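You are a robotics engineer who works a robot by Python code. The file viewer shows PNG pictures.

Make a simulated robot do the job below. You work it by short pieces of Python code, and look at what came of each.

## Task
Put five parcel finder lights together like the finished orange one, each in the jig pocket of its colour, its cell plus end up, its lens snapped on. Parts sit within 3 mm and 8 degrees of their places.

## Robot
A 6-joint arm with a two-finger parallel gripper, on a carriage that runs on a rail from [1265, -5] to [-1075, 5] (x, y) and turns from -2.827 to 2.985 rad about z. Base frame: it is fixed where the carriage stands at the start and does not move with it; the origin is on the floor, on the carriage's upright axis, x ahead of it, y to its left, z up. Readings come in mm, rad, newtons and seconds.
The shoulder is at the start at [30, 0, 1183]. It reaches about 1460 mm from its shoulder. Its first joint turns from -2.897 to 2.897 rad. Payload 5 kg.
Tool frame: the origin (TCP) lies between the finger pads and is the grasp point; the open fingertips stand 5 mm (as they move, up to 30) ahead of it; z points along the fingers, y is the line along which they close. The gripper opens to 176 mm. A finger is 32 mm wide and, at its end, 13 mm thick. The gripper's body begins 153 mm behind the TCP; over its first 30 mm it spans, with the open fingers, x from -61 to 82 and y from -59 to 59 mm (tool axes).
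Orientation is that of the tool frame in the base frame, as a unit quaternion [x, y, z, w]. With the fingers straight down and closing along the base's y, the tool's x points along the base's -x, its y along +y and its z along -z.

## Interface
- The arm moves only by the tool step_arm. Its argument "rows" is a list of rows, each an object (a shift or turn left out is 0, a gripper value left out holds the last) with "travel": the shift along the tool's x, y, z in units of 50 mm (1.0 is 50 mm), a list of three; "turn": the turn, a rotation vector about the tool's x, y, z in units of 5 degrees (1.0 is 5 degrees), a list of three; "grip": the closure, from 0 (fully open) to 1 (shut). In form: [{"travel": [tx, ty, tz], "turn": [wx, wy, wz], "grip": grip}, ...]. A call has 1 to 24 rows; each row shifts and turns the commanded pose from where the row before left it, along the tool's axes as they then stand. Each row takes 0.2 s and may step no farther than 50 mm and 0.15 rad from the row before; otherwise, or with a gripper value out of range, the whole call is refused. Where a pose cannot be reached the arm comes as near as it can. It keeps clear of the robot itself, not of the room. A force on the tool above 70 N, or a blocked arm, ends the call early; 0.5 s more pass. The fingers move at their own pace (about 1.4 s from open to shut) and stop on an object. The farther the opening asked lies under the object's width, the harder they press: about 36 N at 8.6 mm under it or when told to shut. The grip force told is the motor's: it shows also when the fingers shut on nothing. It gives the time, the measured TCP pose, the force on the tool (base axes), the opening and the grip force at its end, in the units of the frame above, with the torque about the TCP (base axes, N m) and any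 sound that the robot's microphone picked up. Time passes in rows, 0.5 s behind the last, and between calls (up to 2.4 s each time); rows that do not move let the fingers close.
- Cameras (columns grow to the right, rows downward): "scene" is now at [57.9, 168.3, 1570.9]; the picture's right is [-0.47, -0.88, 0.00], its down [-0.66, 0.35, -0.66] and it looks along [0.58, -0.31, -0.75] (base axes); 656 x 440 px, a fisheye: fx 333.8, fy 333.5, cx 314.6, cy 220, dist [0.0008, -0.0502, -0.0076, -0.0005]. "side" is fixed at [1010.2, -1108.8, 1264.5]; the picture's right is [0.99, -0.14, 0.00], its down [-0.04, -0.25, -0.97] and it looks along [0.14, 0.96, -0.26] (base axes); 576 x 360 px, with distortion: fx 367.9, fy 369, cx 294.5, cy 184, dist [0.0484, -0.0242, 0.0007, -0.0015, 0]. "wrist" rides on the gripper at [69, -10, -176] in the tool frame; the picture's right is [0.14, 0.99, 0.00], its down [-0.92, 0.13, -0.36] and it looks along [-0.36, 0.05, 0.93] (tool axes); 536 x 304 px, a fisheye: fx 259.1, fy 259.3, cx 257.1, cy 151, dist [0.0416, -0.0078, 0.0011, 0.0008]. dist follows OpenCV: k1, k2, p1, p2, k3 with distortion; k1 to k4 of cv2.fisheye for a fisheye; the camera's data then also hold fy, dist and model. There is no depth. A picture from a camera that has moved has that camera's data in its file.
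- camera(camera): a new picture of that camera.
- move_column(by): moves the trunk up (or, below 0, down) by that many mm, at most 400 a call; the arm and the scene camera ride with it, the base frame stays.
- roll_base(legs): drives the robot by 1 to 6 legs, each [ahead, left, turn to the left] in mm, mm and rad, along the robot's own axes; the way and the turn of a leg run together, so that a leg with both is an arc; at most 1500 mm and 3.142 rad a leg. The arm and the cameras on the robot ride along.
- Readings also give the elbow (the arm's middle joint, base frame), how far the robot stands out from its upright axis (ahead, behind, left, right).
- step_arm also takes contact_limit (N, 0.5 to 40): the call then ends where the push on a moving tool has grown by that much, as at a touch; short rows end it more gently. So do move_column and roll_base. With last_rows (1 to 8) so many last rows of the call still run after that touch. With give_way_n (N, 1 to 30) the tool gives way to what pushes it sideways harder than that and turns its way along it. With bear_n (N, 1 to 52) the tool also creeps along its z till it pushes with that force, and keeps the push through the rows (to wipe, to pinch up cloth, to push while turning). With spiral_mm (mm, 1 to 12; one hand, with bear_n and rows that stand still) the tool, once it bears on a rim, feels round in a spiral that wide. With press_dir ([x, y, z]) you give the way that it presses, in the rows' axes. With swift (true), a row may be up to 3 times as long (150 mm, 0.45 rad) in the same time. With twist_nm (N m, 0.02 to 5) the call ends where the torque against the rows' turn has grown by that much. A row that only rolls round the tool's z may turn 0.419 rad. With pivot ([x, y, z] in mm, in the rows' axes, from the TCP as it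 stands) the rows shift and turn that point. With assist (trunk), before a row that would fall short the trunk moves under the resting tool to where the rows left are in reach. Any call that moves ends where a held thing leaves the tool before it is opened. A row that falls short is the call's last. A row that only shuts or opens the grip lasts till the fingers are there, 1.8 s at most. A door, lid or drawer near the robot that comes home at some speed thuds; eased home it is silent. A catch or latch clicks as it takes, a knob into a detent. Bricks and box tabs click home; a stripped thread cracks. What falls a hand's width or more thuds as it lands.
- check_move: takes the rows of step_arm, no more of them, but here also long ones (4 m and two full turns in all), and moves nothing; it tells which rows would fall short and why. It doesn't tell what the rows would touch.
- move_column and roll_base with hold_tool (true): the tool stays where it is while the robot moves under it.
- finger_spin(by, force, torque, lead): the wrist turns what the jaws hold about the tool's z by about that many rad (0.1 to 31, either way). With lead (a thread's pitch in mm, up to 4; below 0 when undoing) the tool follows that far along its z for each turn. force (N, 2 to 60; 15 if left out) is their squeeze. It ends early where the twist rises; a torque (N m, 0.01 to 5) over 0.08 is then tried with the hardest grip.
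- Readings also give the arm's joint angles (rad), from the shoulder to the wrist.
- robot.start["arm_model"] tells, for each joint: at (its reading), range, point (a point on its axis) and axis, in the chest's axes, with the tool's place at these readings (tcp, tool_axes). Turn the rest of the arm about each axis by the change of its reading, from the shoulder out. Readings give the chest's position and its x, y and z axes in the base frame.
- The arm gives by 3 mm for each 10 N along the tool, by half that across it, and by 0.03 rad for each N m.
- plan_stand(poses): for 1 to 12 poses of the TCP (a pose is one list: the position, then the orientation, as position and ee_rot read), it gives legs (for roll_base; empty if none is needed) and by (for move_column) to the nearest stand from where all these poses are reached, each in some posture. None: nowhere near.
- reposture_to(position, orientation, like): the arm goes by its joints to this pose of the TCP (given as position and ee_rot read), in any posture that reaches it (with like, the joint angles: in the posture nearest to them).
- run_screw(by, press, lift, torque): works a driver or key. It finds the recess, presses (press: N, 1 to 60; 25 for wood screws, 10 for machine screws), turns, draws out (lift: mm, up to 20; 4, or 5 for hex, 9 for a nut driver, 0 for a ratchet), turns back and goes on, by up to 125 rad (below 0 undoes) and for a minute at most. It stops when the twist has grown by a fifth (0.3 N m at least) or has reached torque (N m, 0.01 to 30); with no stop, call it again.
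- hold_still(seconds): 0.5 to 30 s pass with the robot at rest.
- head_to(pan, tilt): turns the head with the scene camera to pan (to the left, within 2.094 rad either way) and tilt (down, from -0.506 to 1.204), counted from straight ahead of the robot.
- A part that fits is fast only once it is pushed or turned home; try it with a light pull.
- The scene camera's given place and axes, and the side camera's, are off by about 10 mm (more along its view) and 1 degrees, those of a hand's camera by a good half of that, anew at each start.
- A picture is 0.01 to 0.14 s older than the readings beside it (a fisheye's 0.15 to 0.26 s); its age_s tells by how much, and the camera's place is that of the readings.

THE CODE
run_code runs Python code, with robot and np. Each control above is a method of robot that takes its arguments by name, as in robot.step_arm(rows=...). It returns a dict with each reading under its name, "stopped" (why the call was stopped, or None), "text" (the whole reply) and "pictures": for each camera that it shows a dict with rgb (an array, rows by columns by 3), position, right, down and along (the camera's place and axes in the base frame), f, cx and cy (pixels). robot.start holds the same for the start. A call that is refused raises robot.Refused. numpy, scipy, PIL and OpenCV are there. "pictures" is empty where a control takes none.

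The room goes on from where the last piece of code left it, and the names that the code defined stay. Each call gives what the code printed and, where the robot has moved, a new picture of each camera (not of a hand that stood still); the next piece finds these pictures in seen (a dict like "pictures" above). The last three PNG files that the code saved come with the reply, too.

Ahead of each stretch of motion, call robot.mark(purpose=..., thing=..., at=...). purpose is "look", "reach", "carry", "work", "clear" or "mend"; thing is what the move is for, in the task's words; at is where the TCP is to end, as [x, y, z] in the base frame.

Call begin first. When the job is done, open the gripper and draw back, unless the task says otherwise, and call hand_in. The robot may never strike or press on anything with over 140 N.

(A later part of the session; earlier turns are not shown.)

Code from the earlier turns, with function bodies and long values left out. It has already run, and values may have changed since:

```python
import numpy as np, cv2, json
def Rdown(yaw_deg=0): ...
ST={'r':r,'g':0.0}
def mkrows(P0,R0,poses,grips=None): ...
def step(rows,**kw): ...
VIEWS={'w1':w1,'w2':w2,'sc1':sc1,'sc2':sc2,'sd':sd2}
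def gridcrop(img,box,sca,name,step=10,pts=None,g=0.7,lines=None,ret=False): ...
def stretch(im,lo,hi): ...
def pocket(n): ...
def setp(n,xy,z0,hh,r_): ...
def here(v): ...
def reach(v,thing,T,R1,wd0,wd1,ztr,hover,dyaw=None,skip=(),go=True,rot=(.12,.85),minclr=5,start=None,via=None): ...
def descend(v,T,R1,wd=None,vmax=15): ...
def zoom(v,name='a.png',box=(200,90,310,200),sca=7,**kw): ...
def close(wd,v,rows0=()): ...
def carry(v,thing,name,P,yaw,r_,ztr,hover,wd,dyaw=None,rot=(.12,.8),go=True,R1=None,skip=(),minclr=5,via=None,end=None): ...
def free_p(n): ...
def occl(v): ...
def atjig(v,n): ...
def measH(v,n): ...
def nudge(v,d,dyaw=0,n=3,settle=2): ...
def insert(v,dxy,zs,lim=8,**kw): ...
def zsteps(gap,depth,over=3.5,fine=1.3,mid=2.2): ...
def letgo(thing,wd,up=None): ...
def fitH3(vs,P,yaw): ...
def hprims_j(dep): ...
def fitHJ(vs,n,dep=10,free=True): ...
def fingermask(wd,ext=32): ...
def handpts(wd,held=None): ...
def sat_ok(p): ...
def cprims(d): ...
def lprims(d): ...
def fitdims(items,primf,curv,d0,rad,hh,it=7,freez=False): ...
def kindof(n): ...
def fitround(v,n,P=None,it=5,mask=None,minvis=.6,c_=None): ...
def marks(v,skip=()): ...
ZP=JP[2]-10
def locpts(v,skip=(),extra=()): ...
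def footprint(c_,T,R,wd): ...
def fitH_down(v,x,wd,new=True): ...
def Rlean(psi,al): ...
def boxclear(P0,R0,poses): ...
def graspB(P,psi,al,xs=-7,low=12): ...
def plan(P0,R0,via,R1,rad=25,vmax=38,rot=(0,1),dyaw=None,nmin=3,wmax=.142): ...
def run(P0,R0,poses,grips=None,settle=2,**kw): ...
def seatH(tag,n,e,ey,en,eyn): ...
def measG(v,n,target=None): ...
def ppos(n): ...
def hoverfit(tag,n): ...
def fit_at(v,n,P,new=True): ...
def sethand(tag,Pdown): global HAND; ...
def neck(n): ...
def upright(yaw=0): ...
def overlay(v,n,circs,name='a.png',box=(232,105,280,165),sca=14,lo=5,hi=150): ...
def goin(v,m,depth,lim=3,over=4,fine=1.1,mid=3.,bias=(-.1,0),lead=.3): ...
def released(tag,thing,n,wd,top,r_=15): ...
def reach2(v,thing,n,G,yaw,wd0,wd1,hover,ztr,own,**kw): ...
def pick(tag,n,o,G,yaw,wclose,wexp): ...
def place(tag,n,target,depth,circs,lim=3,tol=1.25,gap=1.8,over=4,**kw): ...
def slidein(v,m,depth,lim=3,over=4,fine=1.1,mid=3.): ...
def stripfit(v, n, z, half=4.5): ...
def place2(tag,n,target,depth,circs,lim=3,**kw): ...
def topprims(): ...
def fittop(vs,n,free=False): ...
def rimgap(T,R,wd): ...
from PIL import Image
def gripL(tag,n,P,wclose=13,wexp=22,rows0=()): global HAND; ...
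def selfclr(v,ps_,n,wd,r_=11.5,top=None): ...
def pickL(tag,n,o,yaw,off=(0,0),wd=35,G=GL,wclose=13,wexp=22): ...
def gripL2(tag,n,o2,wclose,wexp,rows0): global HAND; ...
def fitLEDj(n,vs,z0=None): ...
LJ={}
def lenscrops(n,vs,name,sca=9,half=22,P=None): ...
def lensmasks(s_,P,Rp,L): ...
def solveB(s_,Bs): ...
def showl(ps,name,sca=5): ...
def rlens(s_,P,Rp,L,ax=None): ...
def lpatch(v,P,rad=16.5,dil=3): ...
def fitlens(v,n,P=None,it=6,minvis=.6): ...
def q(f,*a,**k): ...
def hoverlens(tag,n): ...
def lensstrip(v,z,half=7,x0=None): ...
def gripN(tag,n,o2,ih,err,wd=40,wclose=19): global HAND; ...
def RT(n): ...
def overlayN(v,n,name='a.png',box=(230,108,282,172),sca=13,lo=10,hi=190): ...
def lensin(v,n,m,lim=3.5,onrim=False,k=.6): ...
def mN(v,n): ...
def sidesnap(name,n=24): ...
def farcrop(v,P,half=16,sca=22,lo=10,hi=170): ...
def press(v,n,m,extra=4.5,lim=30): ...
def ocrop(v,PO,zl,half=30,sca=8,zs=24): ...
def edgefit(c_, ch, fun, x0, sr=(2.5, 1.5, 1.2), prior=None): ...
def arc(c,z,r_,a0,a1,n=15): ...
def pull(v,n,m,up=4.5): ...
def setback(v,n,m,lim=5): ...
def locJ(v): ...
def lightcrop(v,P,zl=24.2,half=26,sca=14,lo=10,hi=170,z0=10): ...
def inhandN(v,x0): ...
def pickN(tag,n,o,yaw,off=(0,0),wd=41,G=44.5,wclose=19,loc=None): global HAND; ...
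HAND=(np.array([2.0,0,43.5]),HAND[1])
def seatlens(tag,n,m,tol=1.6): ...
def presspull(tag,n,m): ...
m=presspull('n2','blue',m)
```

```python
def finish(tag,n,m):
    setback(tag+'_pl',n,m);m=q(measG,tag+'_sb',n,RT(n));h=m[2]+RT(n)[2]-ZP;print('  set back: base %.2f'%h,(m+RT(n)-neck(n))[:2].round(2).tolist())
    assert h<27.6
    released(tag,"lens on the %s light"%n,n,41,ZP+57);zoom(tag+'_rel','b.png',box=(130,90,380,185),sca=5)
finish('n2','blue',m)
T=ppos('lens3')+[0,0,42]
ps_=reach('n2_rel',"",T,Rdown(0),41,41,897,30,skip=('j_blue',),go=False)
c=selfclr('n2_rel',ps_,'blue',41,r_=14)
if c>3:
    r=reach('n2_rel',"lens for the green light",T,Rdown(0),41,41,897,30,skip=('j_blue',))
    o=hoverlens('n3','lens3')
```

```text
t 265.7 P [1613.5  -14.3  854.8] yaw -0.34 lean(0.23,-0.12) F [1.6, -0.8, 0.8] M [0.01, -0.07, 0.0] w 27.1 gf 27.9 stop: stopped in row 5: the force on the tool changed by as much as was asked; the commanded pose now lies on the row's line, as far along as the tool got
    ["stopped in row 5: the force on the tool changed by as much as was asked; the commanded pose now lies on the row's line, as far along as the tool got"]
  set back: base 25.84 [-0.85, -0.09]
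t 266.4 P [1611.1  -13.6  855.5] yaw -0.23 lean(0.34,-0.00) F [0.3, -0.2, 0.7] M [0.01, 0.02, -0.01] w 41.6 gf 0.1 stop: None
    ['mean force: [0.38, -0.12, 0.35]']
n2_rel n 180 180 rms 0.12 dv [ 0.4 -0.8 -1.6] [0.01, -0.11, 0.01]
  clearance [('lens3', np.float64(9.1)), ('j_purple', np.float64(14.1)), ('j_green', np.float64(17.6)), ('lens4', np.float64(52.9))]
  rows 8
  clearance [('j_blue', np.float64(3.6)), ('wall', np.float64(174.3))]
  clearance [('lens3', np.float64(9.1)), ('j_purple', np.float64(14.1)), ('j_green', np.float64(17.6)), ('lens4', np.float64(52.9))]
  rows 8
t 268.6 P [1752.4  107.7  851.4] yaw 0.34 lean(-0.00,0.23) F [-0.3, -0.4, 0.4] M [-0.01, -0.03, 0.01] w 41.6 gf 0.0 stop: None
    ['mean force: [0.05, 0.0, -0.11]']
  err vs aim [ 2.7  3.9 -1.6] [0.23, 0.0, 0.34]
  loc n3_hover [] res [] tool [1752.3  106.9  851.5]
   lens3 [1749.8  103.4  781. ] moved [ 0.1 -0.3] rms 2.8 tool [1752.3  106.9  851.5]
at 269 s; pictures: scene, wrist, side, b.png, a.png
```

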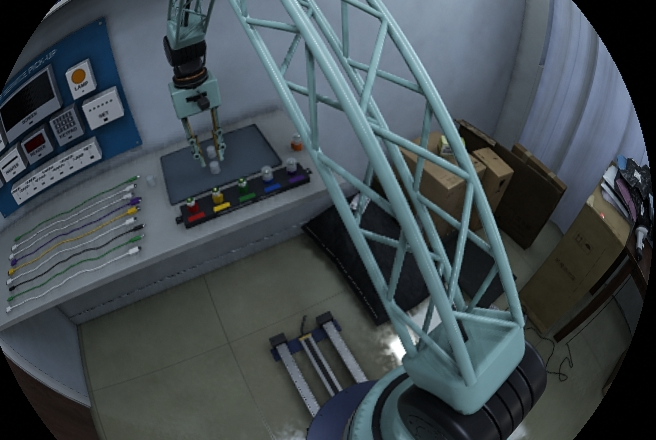

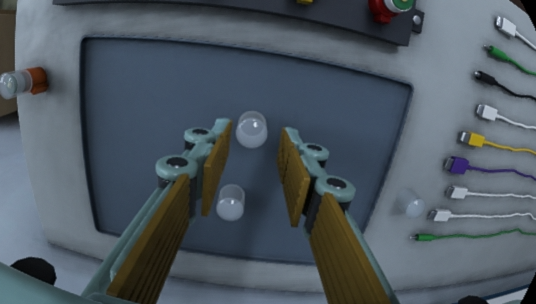

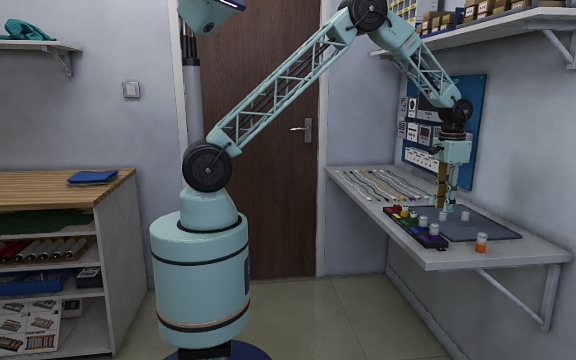

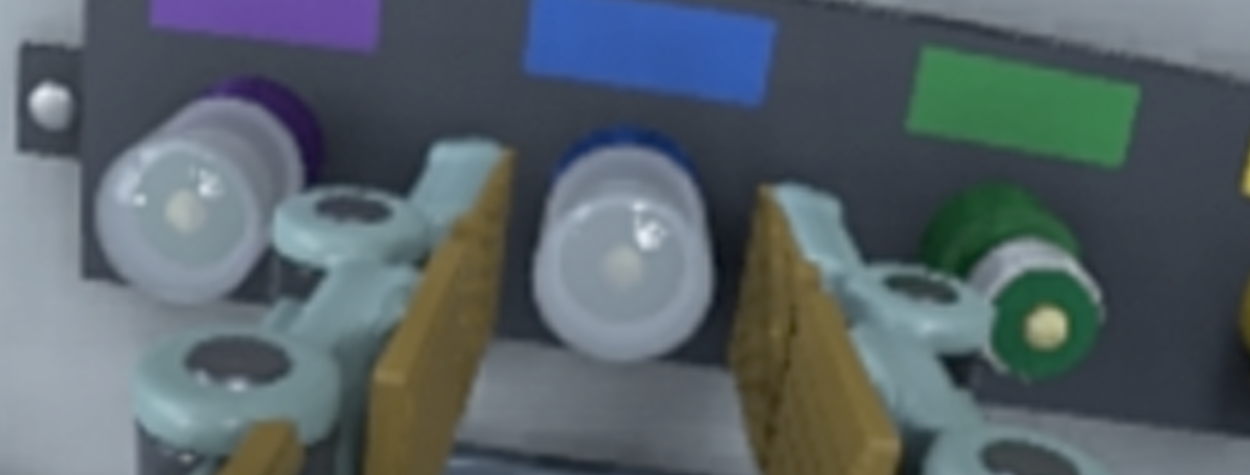

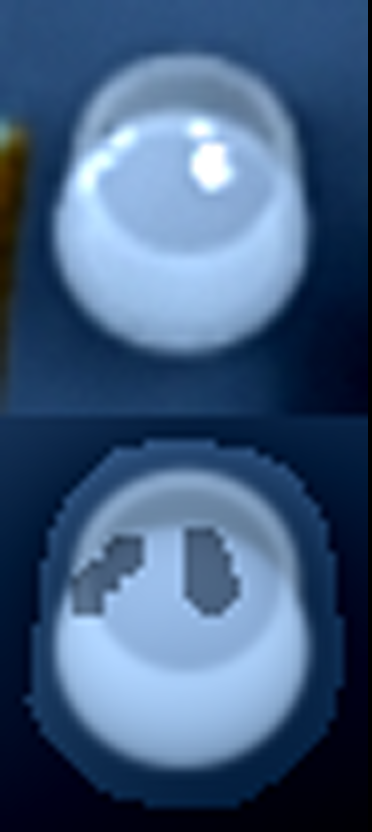

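```python
Image.fromarray(lightcrop('n2_rel',np.array([1610.8,-14,ZP]),half=28,sca=12)).save('c.png')
ok=pickN('n3','lens3',o,0,(0,0),G=42);print(ok)
```

```text
rim gap 53.1
  clearance [('lens4', np.float64(49.7)), ('j_yellow', np.float64(105.0)), ('j_green', np.float64(105.3)), ('j_red', np.float64(115.2))]
t 270.4 P [1749.3  100.9  822.6] yaw 0.11 lean(-0.23,0.11) F [-0.3, 0.8, -0.4] M [-0.01, 0.04, 0.04] w 41.6 gf 0.0 stop: None
  err vs aim [-0.5 -2.5 -0.4] [0.11, 0.23, 0.11]
  loc n3_down [] res [] tool [1749.4  101.8  823.1]
  down [1750.2  104.3  781. ] rms 4.1 in tool [-0.92, 2.41, 42.11]
t 271.5 P [1749.9  103.6  822.5] yaw 0.11 lean(-0.23,-0.00) F [-0.5, 0.4, 0.4] M [0.01, 0.02, 0.0] w 27.7 gf 31.6 stop: None
    ['mean force: [-0.06, -0.05, -0.1]']
  loc n3_grip [] res [] tool [1748.8  103.5  822.3]
  HAND [-1.56, 0.0, 41.32]
  strip x -1.17 rms 2.4 (was -1.56)
  HAND [-1.25, 0.0, 41.32]
  edge fit n3_grip [-1.28, -0.13, 41.04] 0.16
True
at 272 s; pictures: scene, wrist, side, c.png, a.png
```

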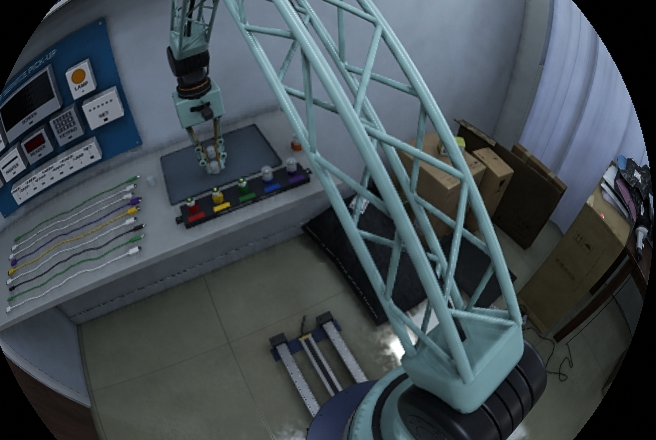

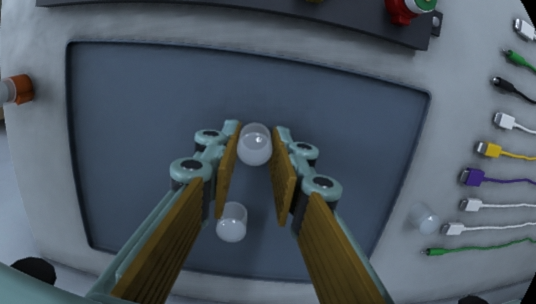

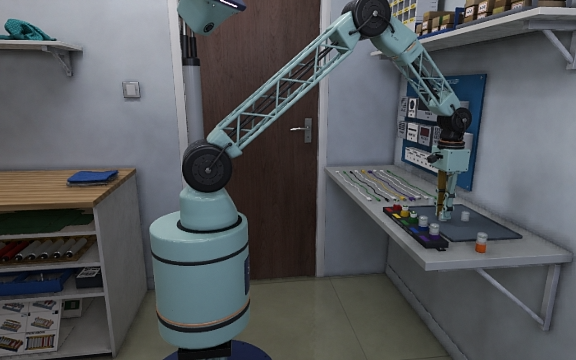

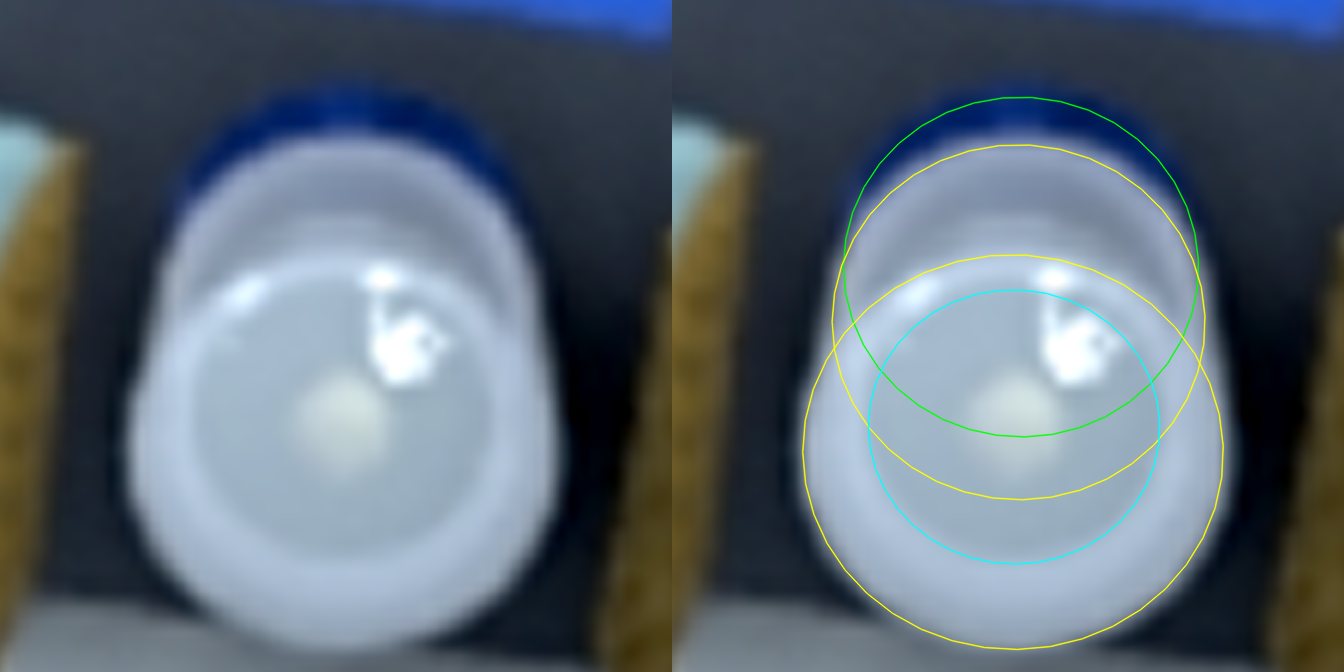

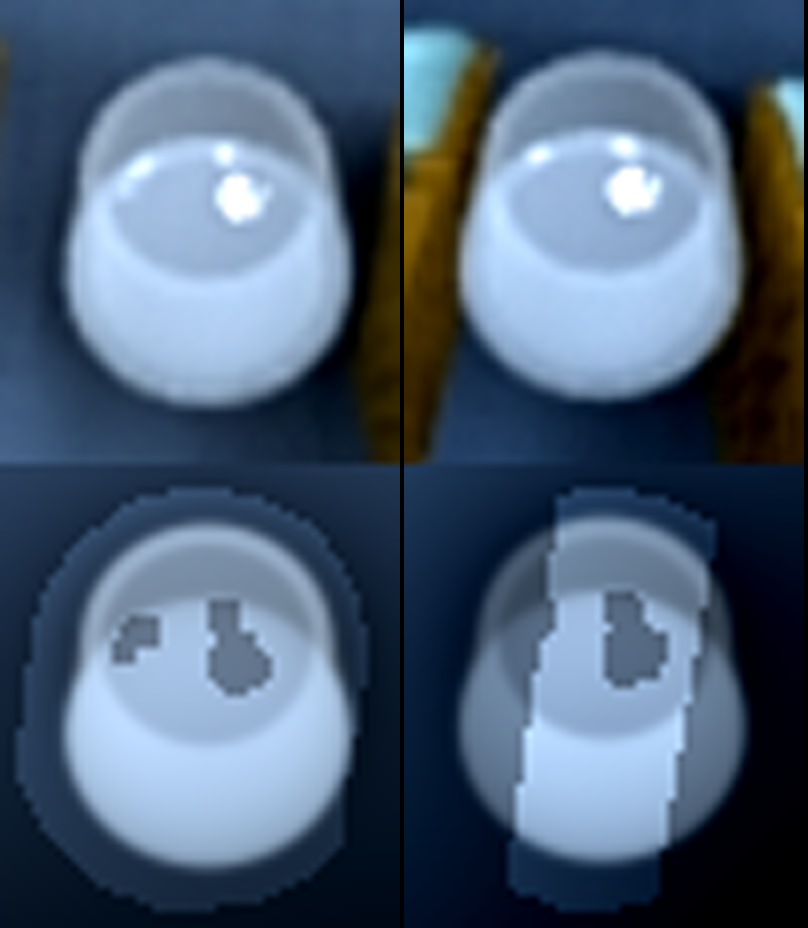

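```python
HAND=(np.array([-1.3,0,41.5]),HAND[1])
r=carry('n3_grip',"lens onto the green light",'lens3',RT('green'),0,14,900,11,28,R1=upright(),end=19,skip=('j_green',))
m=measG('n3_pk','green',RT('green'));overlayN('n3_pk','green',box=(230,104,282,168))
```

```text
clearance [('j_blue', np.float64(32.0)), ('j_yellow', np.float64(33.4)), ('lens4', np.float64(49.6)), ('j_purple', np.float64(96.3))]
  rows 8
t 273.8 P [1610.9   57.4  883.9] yaw 0.11 lean(-0.23,-0.00) F [-0.4, 0.1, 0.1] M [0.01, -0.02, 0.0] w 27.7 gf 31.2 stop: None
    ['mean force: [0.1, 0.22, -0.15]']
  err vs aim [ 1.6 -0.8  1.5] [0.0, -0.03, 0.11]
n3_pk n 180 180 rms 0.11 dv [-0.5  0.7 -0.7] [-0.0, -0.02, 0.05]
  offset [1.21, -1.52, 12.93]
at 274 s; pictures: scene, wrist, side, a.png
```

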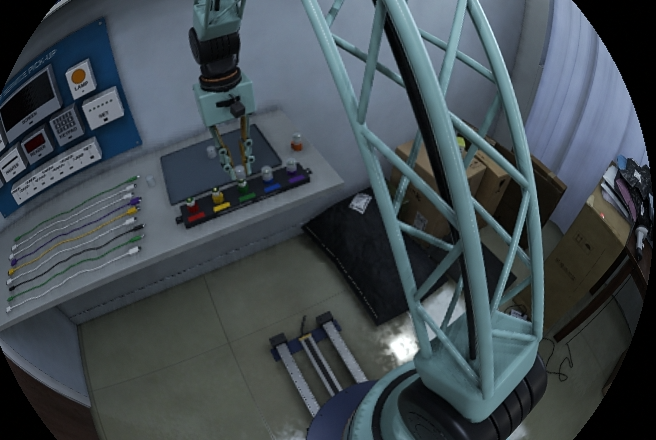

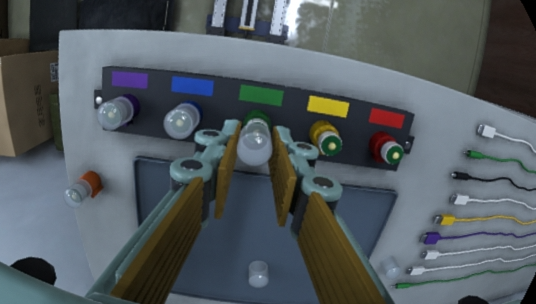

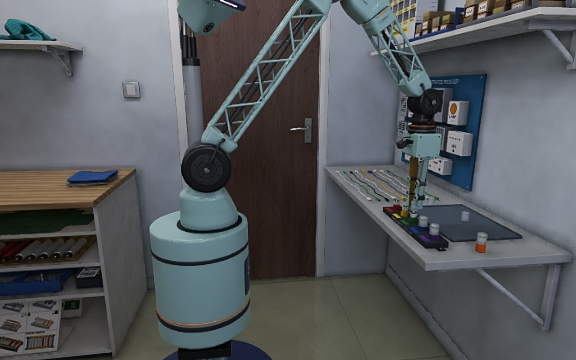

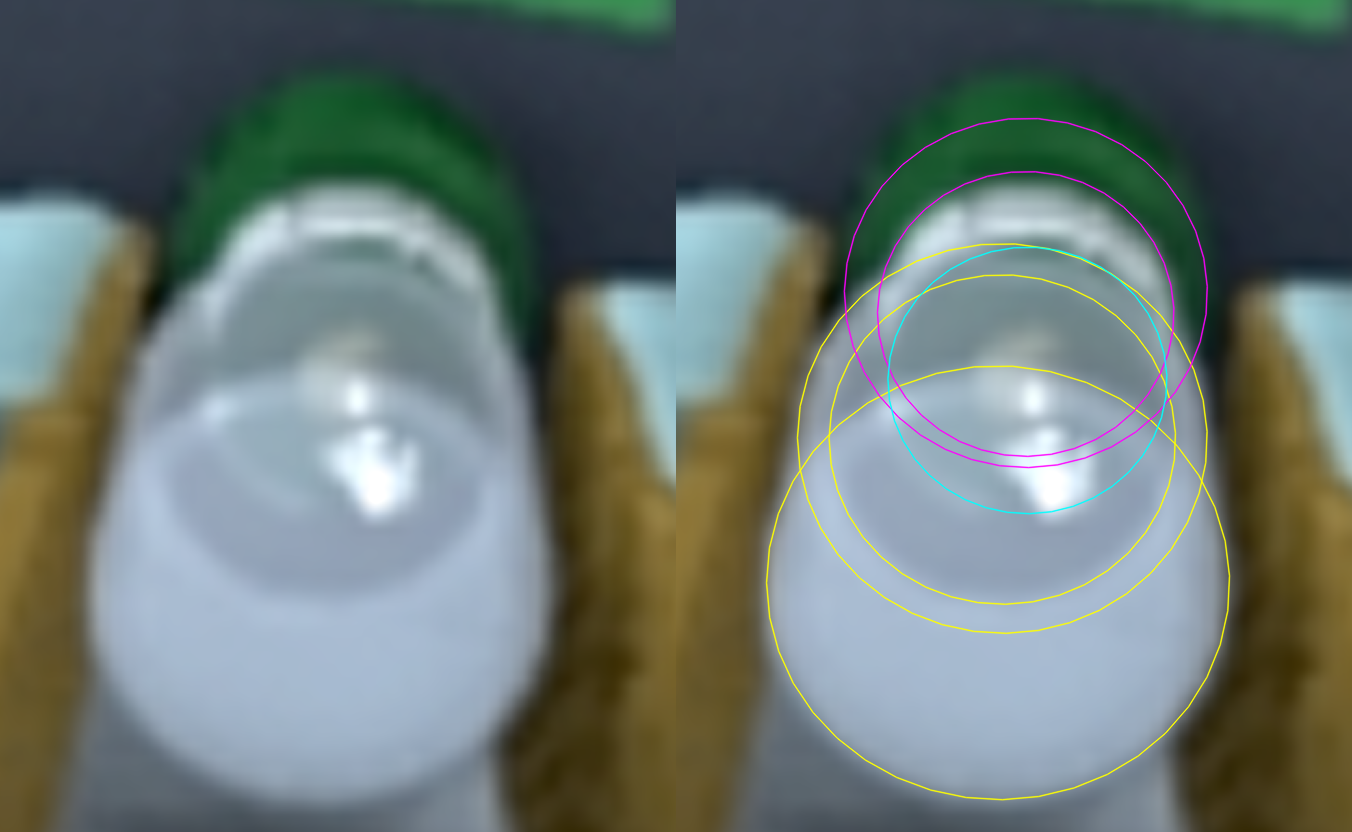

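```python
v,m=seatlens('n3','green',m)
if 'snap' in ST['r']['text'] and m[2]+RT('green')[2]-ZP<27.6:
    m=presspull('n3','green',m)
```

```text
t 274.9 P [1608.2   58.1  874.9] yaw 0.11 lean(-0.23,-0.00) F [0.9, 0.3, -0.3] M [0.01, -0.02, 0.03] w 27.7 gf 31.4 stop: None
    ['mean force: [0.35, -0.02, -0.34]']
n3_pk2 n 180 180 rms 0.10 dv [-1.7  0.7 -1. ] [-0.0, -0.01, 0.0]
  offset [-1.24, 0.42, 4.02]
t 278.5 P [1609.    58.7  851.9] yaw 0.11 lean(-0.23,-0.00) F [-0.6, 1.8, 1.5] M [-0.03, 0.0, 0.01] w 27.7 gf 31.3 stop: stopped in row 15: the force on the tool changed by as much as was asked; the commanded pose now lies on the row's line, as far along as the tool got
    ['heard: snap', "stopped in row 15: the force on the tool changed by as much as was asked; the commanded pose now lies on the row's line, as far along as the tool got"]
n3_in n 180 180 rms 0.11 dv [-0.8 -0.3  0.7] [0.0, -0.07, 0.01]
  offset [-0.16, -0.35, -18.58]
  to neck [-0.31, -0.2] base above housing base 25.91
t 279.6 P [1609.5   58.7  851.6] yaw 0.00 lean(-0.34,0.11) F [-2.5, 0.1, 12.0] M [0.03, 0.12, 0.01] w 27.7 gf 31.3 stop: None
n3_pr n 180 180 rms 0.11 dv [ 1.1 -1.1  0.2] [0.01, -0.09, -0.08]
  offset [0.09, -0.27, -18.93]
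  pressed: base 25.56
t 280.9 P [1609.5   57.4  857.7] yaw -0.00 lean(-0.23,-0.11) F [-0.2, 0.6, -0.4] M [-0.03, 0.03, 0.01] w 27.7 gf 31.4 stop: None
    ['mean force: [0.04, 0.4, -0.31]']
n3_pl n 180 180 rms 0.12 dv [ 0.4 -0.7 -1.3] [0.0, -0.01, -0.01]
  offset [-0.07, -0.38, -15.76]
  to neck [-0.21, -0.22] base above housing base 28.73
at 281 s; pictures: scene, wrist, side, b.png, a.png
```

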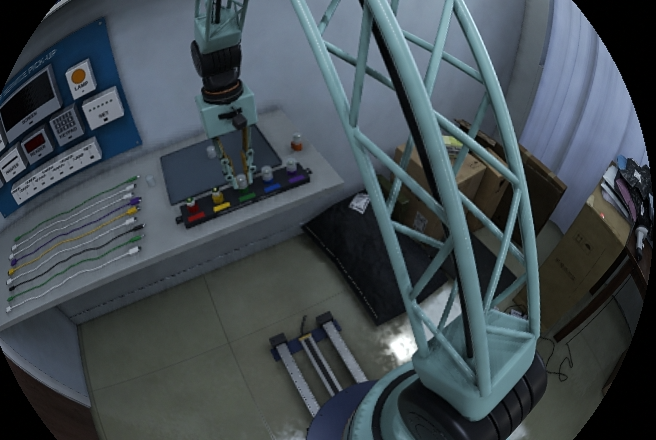

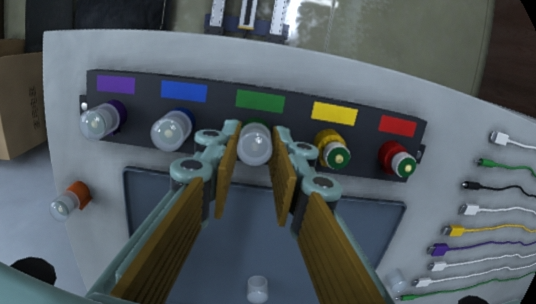

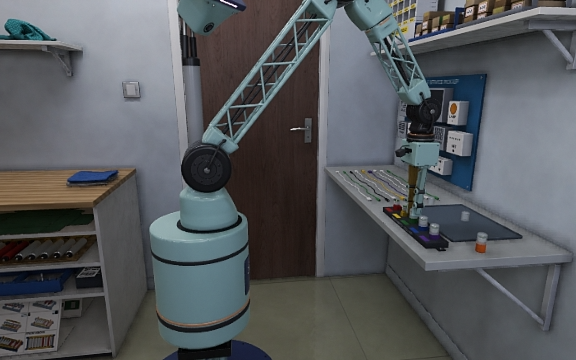

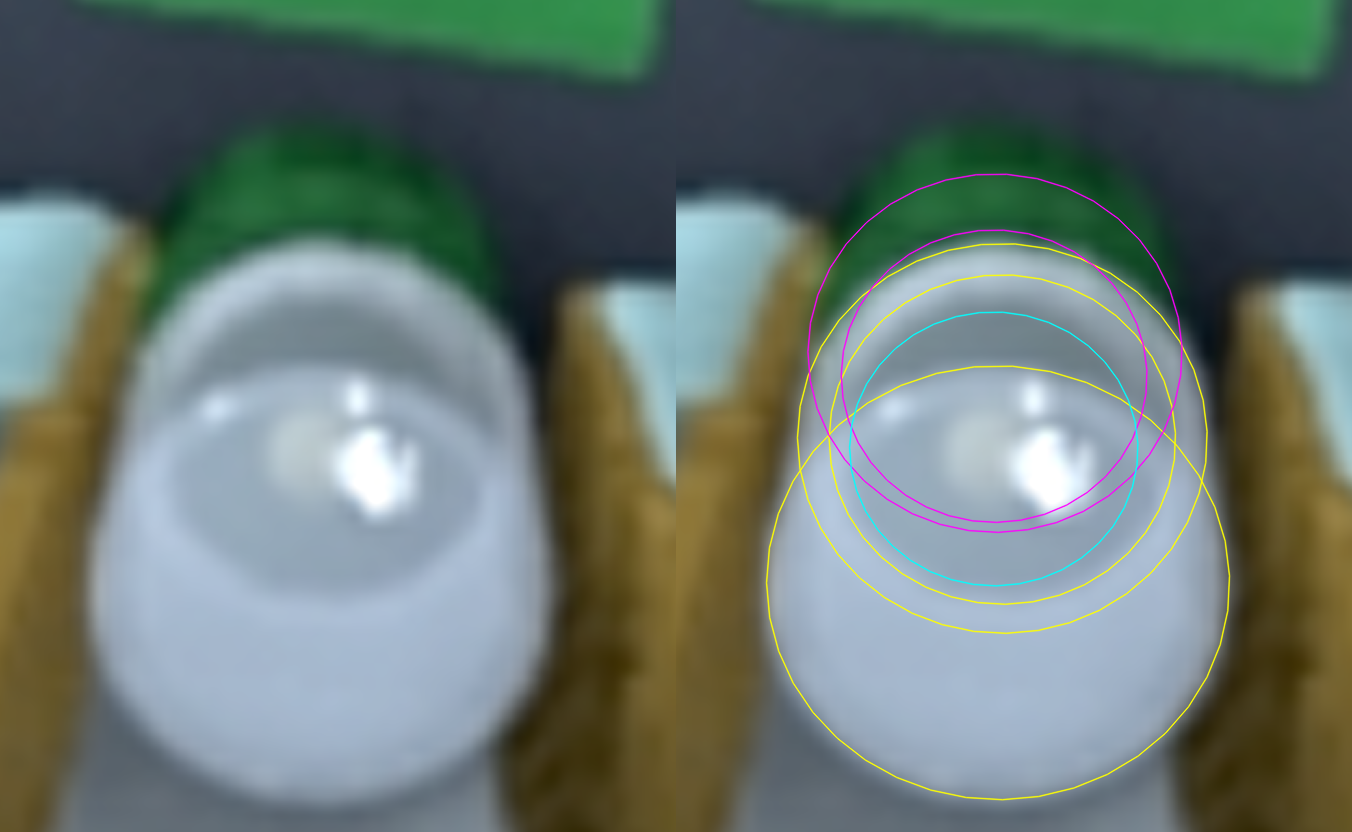

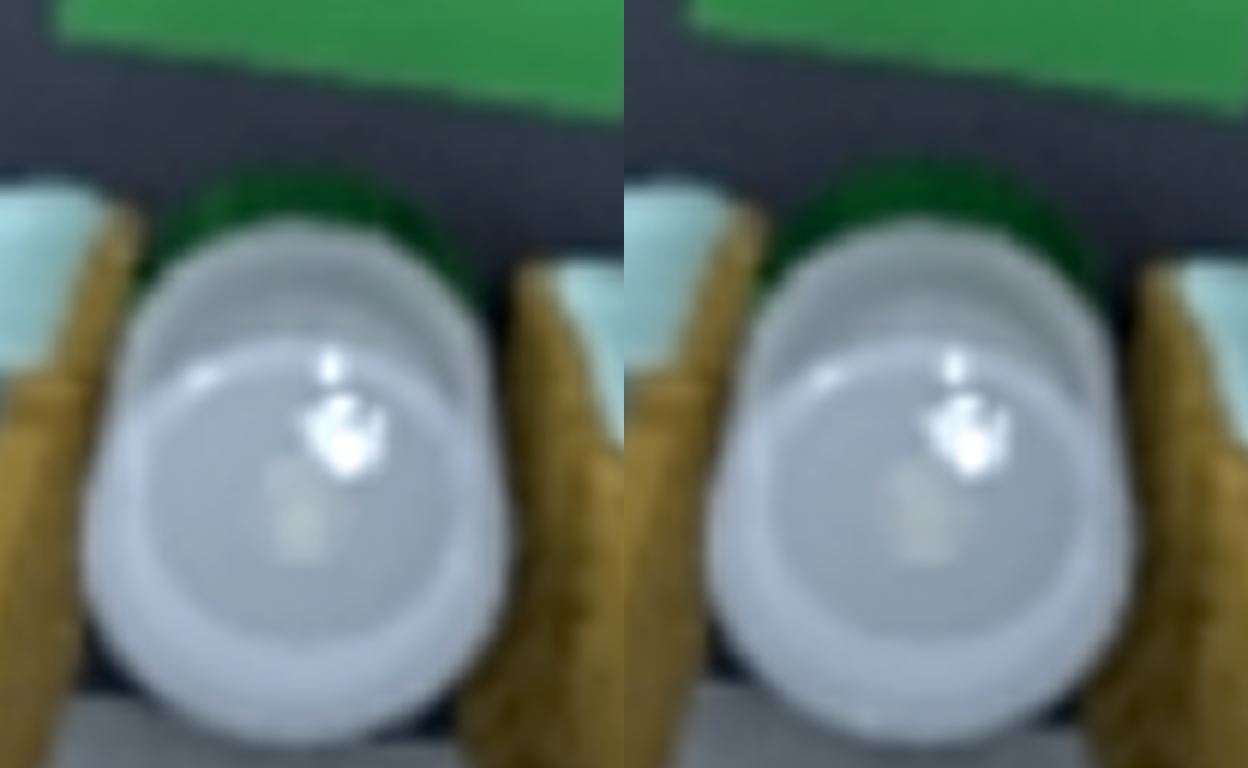

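```python
finish('n3','green',m)
T=ppos('lens4')+[0,0,42]
ps_=reach('n3_rel',"",T,Rdown(0),41,41,897,30,skip=('j_green',),go=False)
c=selfclr('n3_rel',ps_,'green',41,r_=14)
if c>3:
    r=reach('n3_rel',"lens for the yellow light",T,Rdown(0),41,41,897,30,skip=('j_green',))
    o=hoverlens('n4','lens4')
```

```text
t 282.4 P [1610.1   58.2  852.8] yaw -0.00 lean(-0.23,-0.11) F [-0.7, 0.0, 1.5] M [-0.03, -0.01, 0.0] w 27.7 gf 31.3 stop: stopped in row 5: the force on the tool changed by as much as was asked; the commanded pose now lies on the row's line, as far along as the tool got
    ["stopped in row 5: the force on the tool changed by as much as was asked; the commanded pose now lies on the row's line, as far along as the tool got"]
  set back: base 25.91 [0.07, -0.18]
t 282.9 P [1610.1   58.2  852.8] yaw -0.00 lean(-0.23,-0.11) F [0.5, -1.0, 0.3] M [0.02, 0.01, 0.0] w 41.6 gf 0.2 stop: None
    ['mean force: [0.11, -0.24, 0.47]']
n3_rel n 180 180 rms 0.11 dv [-0.5 -0.1 -0.1] [0.0, -0.12, 0.01]
  clearance [('lens4', np.float64(9.1)), ('j_blue', np.float64(12.2)), ('j_yellow', np.float64(16.4)), ('j_purple', np.float64(82.6))]
  rows 9
  clearance [('j_green', np.float64(6.2)), ('wall', np.float64(92.4))]
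  clearance [('lens4', np.float64(9.1)), ('j_blue', np.float64(12.2)), ('j_yellow', np.float64(16.4)), ('j_purple', np.float64(82.6))]
  rows 9
t 285.4 P [1830.2   91.9  853.5] yaw -0.00 lean(0.00,-0.11) F [0.5, 0.0, -0.6] M [-0.03, 0.03, -0.03] w 41.6 gf 0.1 stop: None
    ['mean force: [0.03, -0.22, -0.46]']
  err vs aim [-1.4 -0.1  0.5] [-0.11, 0.0, 0.0]
  loc n4_hover [] res [] tool [1830.6   91.7  852.6]
   lens4 [1833.5   92.9  781. ] moved [1.9 0.9] rms 2.7 tool [1830.6   91.7  852.6]
at 285 s; pictures: scene, wrist, side, b.png, a.png
```

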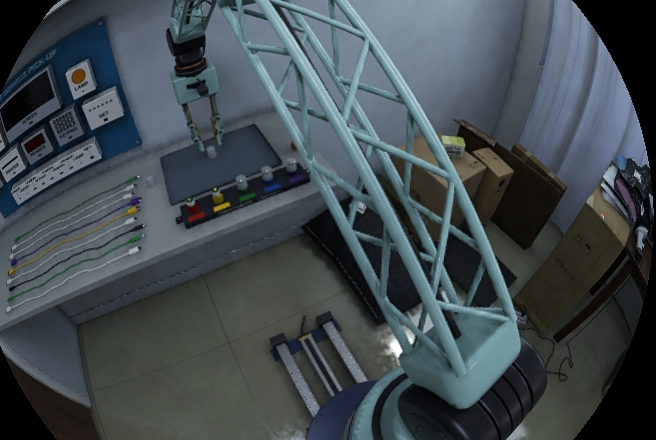

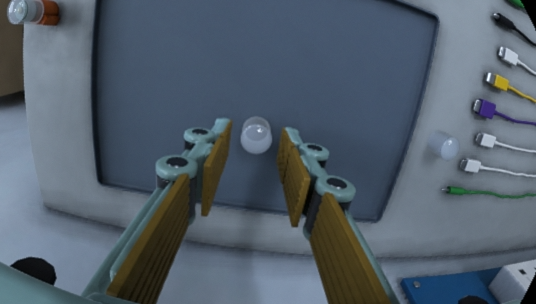

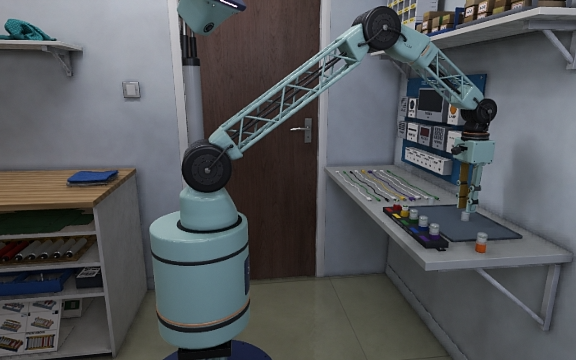

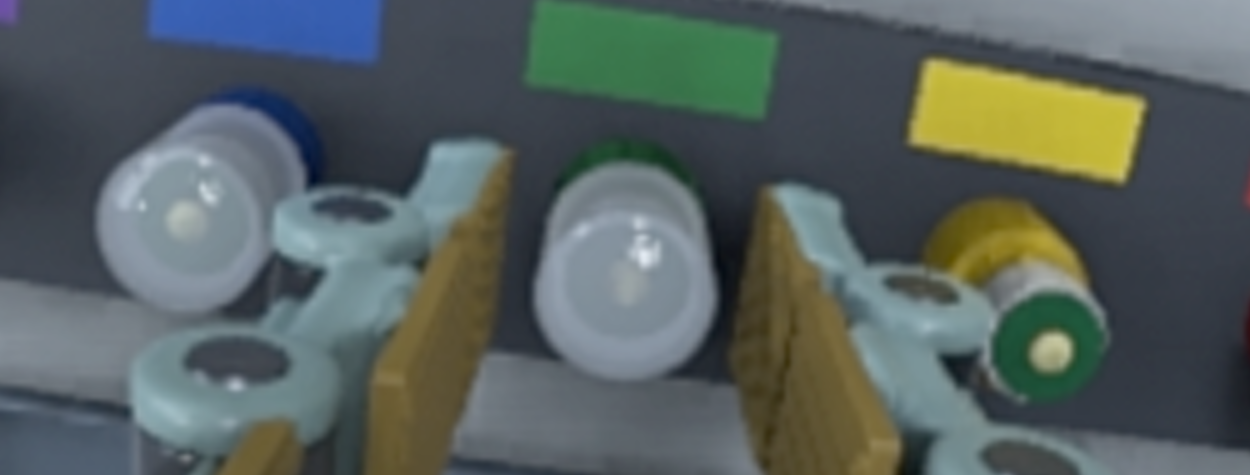

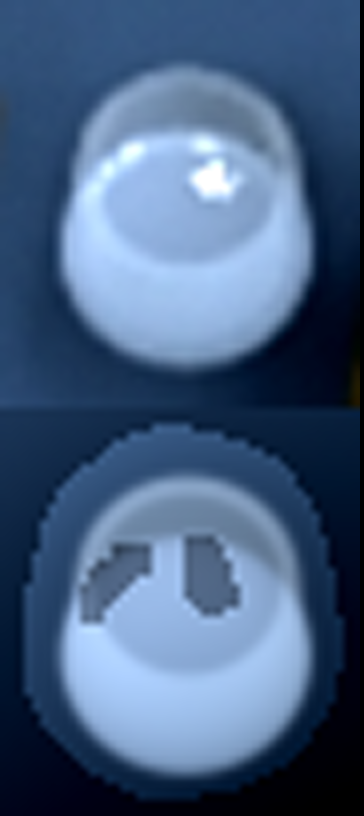

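```python
ok=pickN('n4','lens4',o,0,(0,0),G=42);print(ok)
if ok:
    e=inhandN('n4_grip',HAND[0])
    if np.linalg.norm(e-HAND[0])<2.5:
        HAND=(np.array([(e[0]+HAND[0][0])/2,0,(e[2]+HAND[0][2])/2+.2]),HAND[1])
        r=carry('n4_grip',"lens onto the yellow light",'lens4',RT('yellow'),0,14,900,11,28,R1=upright(),end=19,skip=('j_yellow',))
        m=measG('n4_pk','yellow',RT('yellow'));overlayN('n4_pk','yellow',box=(230,104,282,168),name='b.png')
```

```text
rim gap 71.3
  clearance [('wall', np.float64(90.5)), ('lens5', np.float64(151.7)), ('j_green', np.float64(186.1)), ('j_yellow', np.float64(186.2))]
t 287.4 P [1836.3   93.   824. ] yaw -0.00 lean(0.00,-0.11) F [0.6, 0.0, 0.1] M [-0.02, -0.04, -0.01] w 41.6 gf 0.1 stop: None
  err vs aim [2.8 0.1 1. ] [-0.11, 0.0, 0.0]
  loc n4_down [] res [] tool [1834.2   93.5  823.7]
  down [1832.5   93.2  781. ] rms 4.2 in tool [1.74, -0.15, 42.74]
t 288.4 P [1836.5   93.   823.6] yaw -0.00 lean(0.00,-0.11) F [0.6, 0.1, -0.2] M [0.01, 0.0, 0.01] w 27.7 gf 25.5 stop: None
    ['mean force: [-0.07, 0.06, 0.14]']
  loc n4_grip [] res [] tool [1834.4   93.5  823.4]
  HAND [1.91, 0.0, 42.4]
  strip x 1.76 rms 2.5 (was 1.74)
  HAND [1.75, 0.0, 42.57]
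  edge fit n4_grip [1.66, 0.06, 42.02] 0.22
True
  edge fit n4_grip [1.66, 0.06, 42.02] 0.22
  clearance [('j_green', np.float64(32.9)), ('j_red', np.float64(33.4)), ('wall', np.float64(89.6)), ('j_blue', np.float64(97.2))]
  rows 10
t 291.1 P [1615.4  132.8  882.9] yaw -0.00 lean(0.00,-0.11) F [0.0, 0.2, -0.2] M [0.0, -0.03, -0.03] w 27.7 gf 25.6 stop: None
    ['mean force: [0.4, -0.02, -0.23]']
  err vs aim [ 1.6  2.  -0.6] [-0.11, 0.04, -0.0]
n4_pk n 180 180 rms 0.10 dv [-0.1  0.5 -0.2] [-0.0, 0.01, -0.09]
  offset [0.41, 1.45, 9.72]
at 291 s; pictures: scene, wrist, side, a.png, b.png
```

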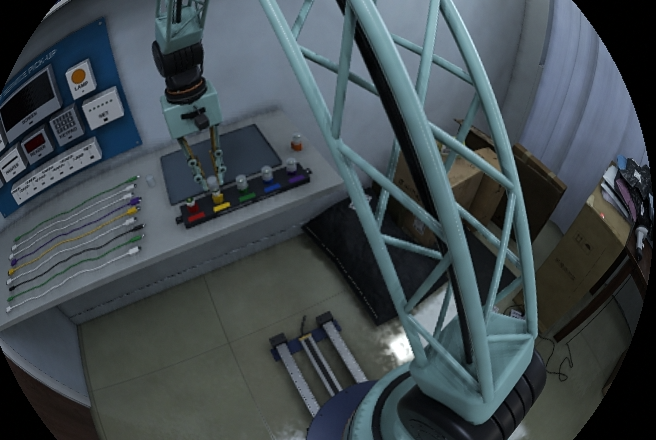

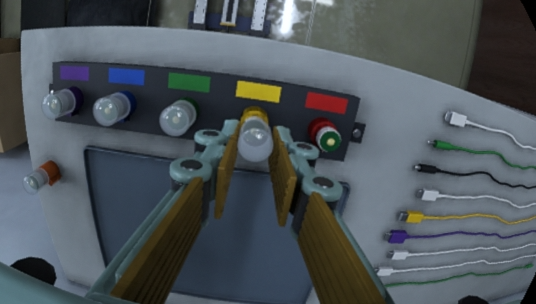

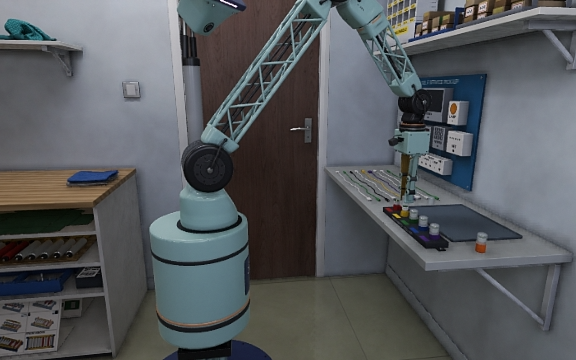

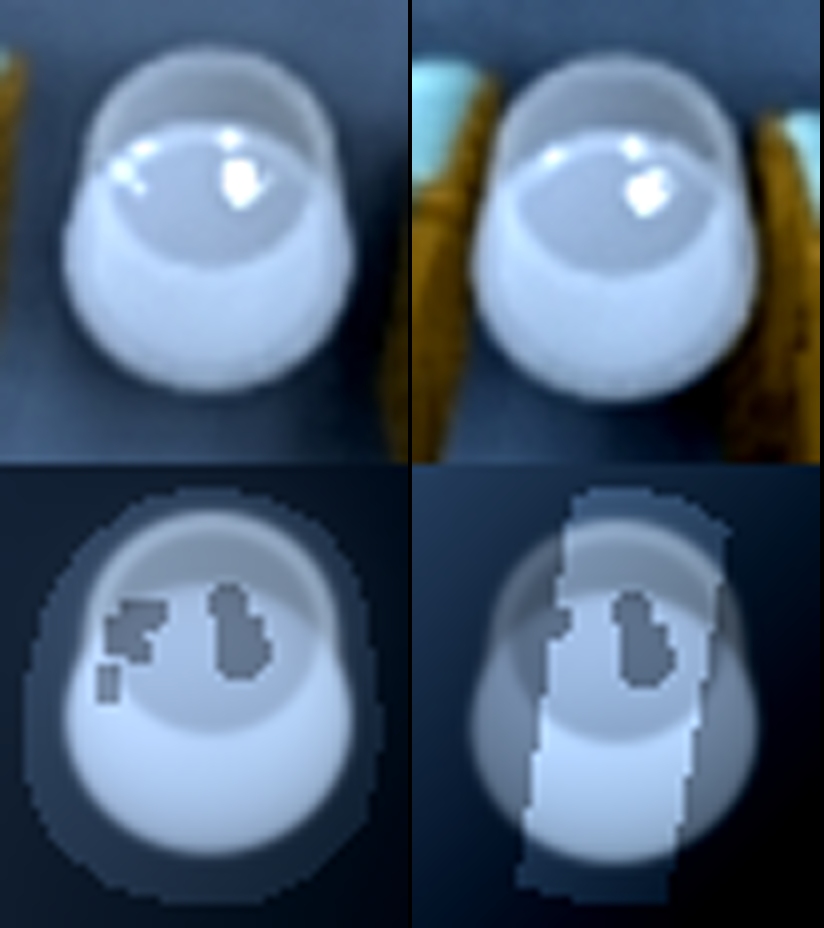

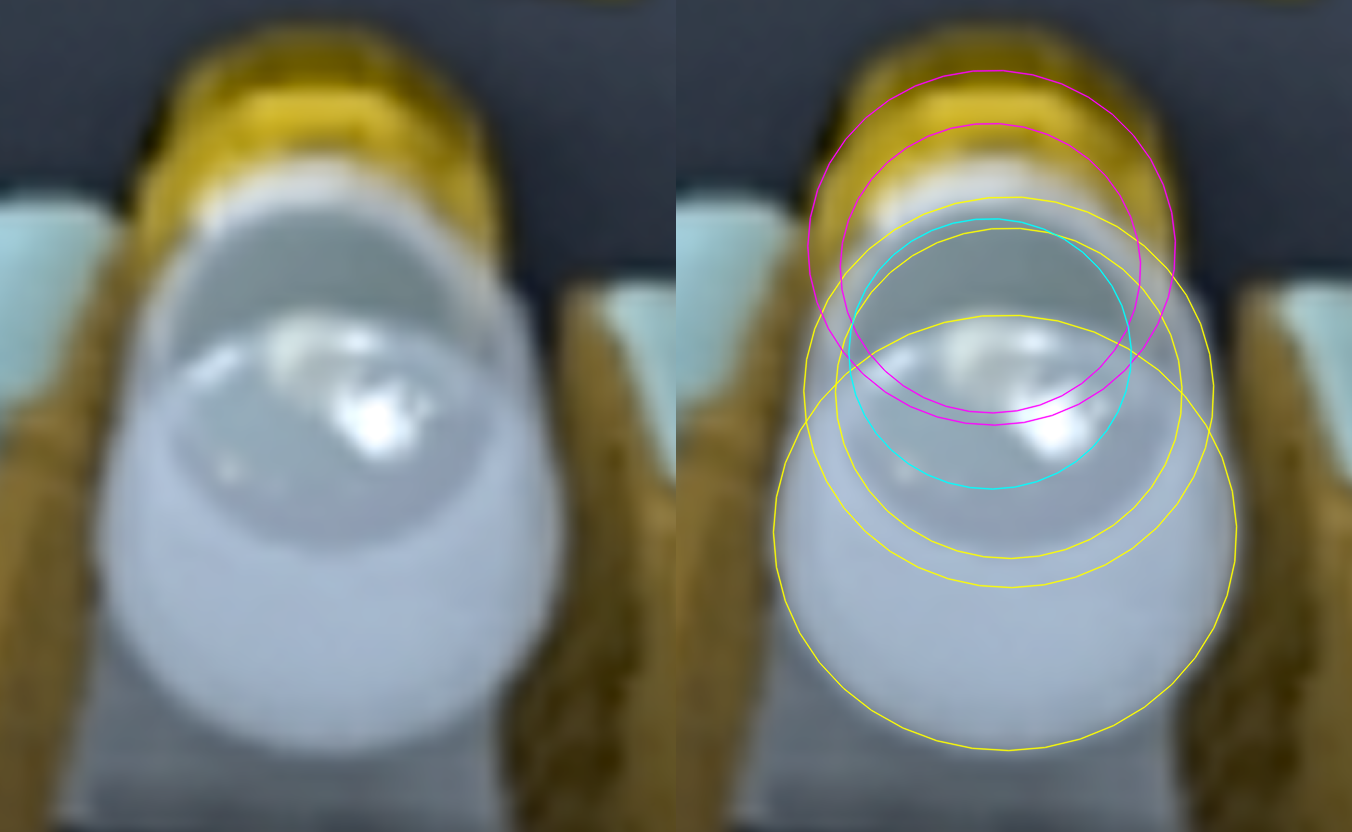

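```python
lensin.__defaults__=(3.5,False,1.0)
v,m=seatlens('n4','yellow',m)
if 'snap' in ST['r']['text'] and m[2]+RT('yellow')[2]-ZP<27.6:
    m=presspull('n4','yellow',m)
```

```text
t 292.2 P [1615.6  129.4  877. ] yaw -0.00 lean(0.00,-0.11) F [-0.5, -1.0, -0.1] M [-0.02, 0.05, -0.03] w 27.7 gf 25.9 stop: None
    ['mean force: [-0.15, 0.08, -0.46]']
n4_pk2 n 180 180 rms 0.11 dv [-0.5 -1.   0.1] [0.0, -0.0, -0.0]
  offset [0.52, -1.48, 4.51]
t 295.1 P [1613.2  131.   857.8] yaw -0.00 lean(0.00,-0.11) F [0.9, 0.0, -0.4] M [-0.03, 0.0, -0.03] w 27.7 gf 26.4 stop: stopped in row 12: the force on the tool changed by as much as was asked; the commanded pose now lies on the row's line, as far along as the tool got
    ["stopped in row 12: the force on the tool changed by as much as was asked; the commanded pose now lies on the row's line, as far along as the tool got"]
n4_in n 180 180 rms 0.10 dv [ 0.6  1.1 -0.2] [-0.01, 0.03, -0.01]
  offset [-1.26, -0.47, -14.46]
  to neck [0.08, -0.03] base above housing base 30.12
at 295 s; pictures: scene, wrist, side, b.png, a.png
```

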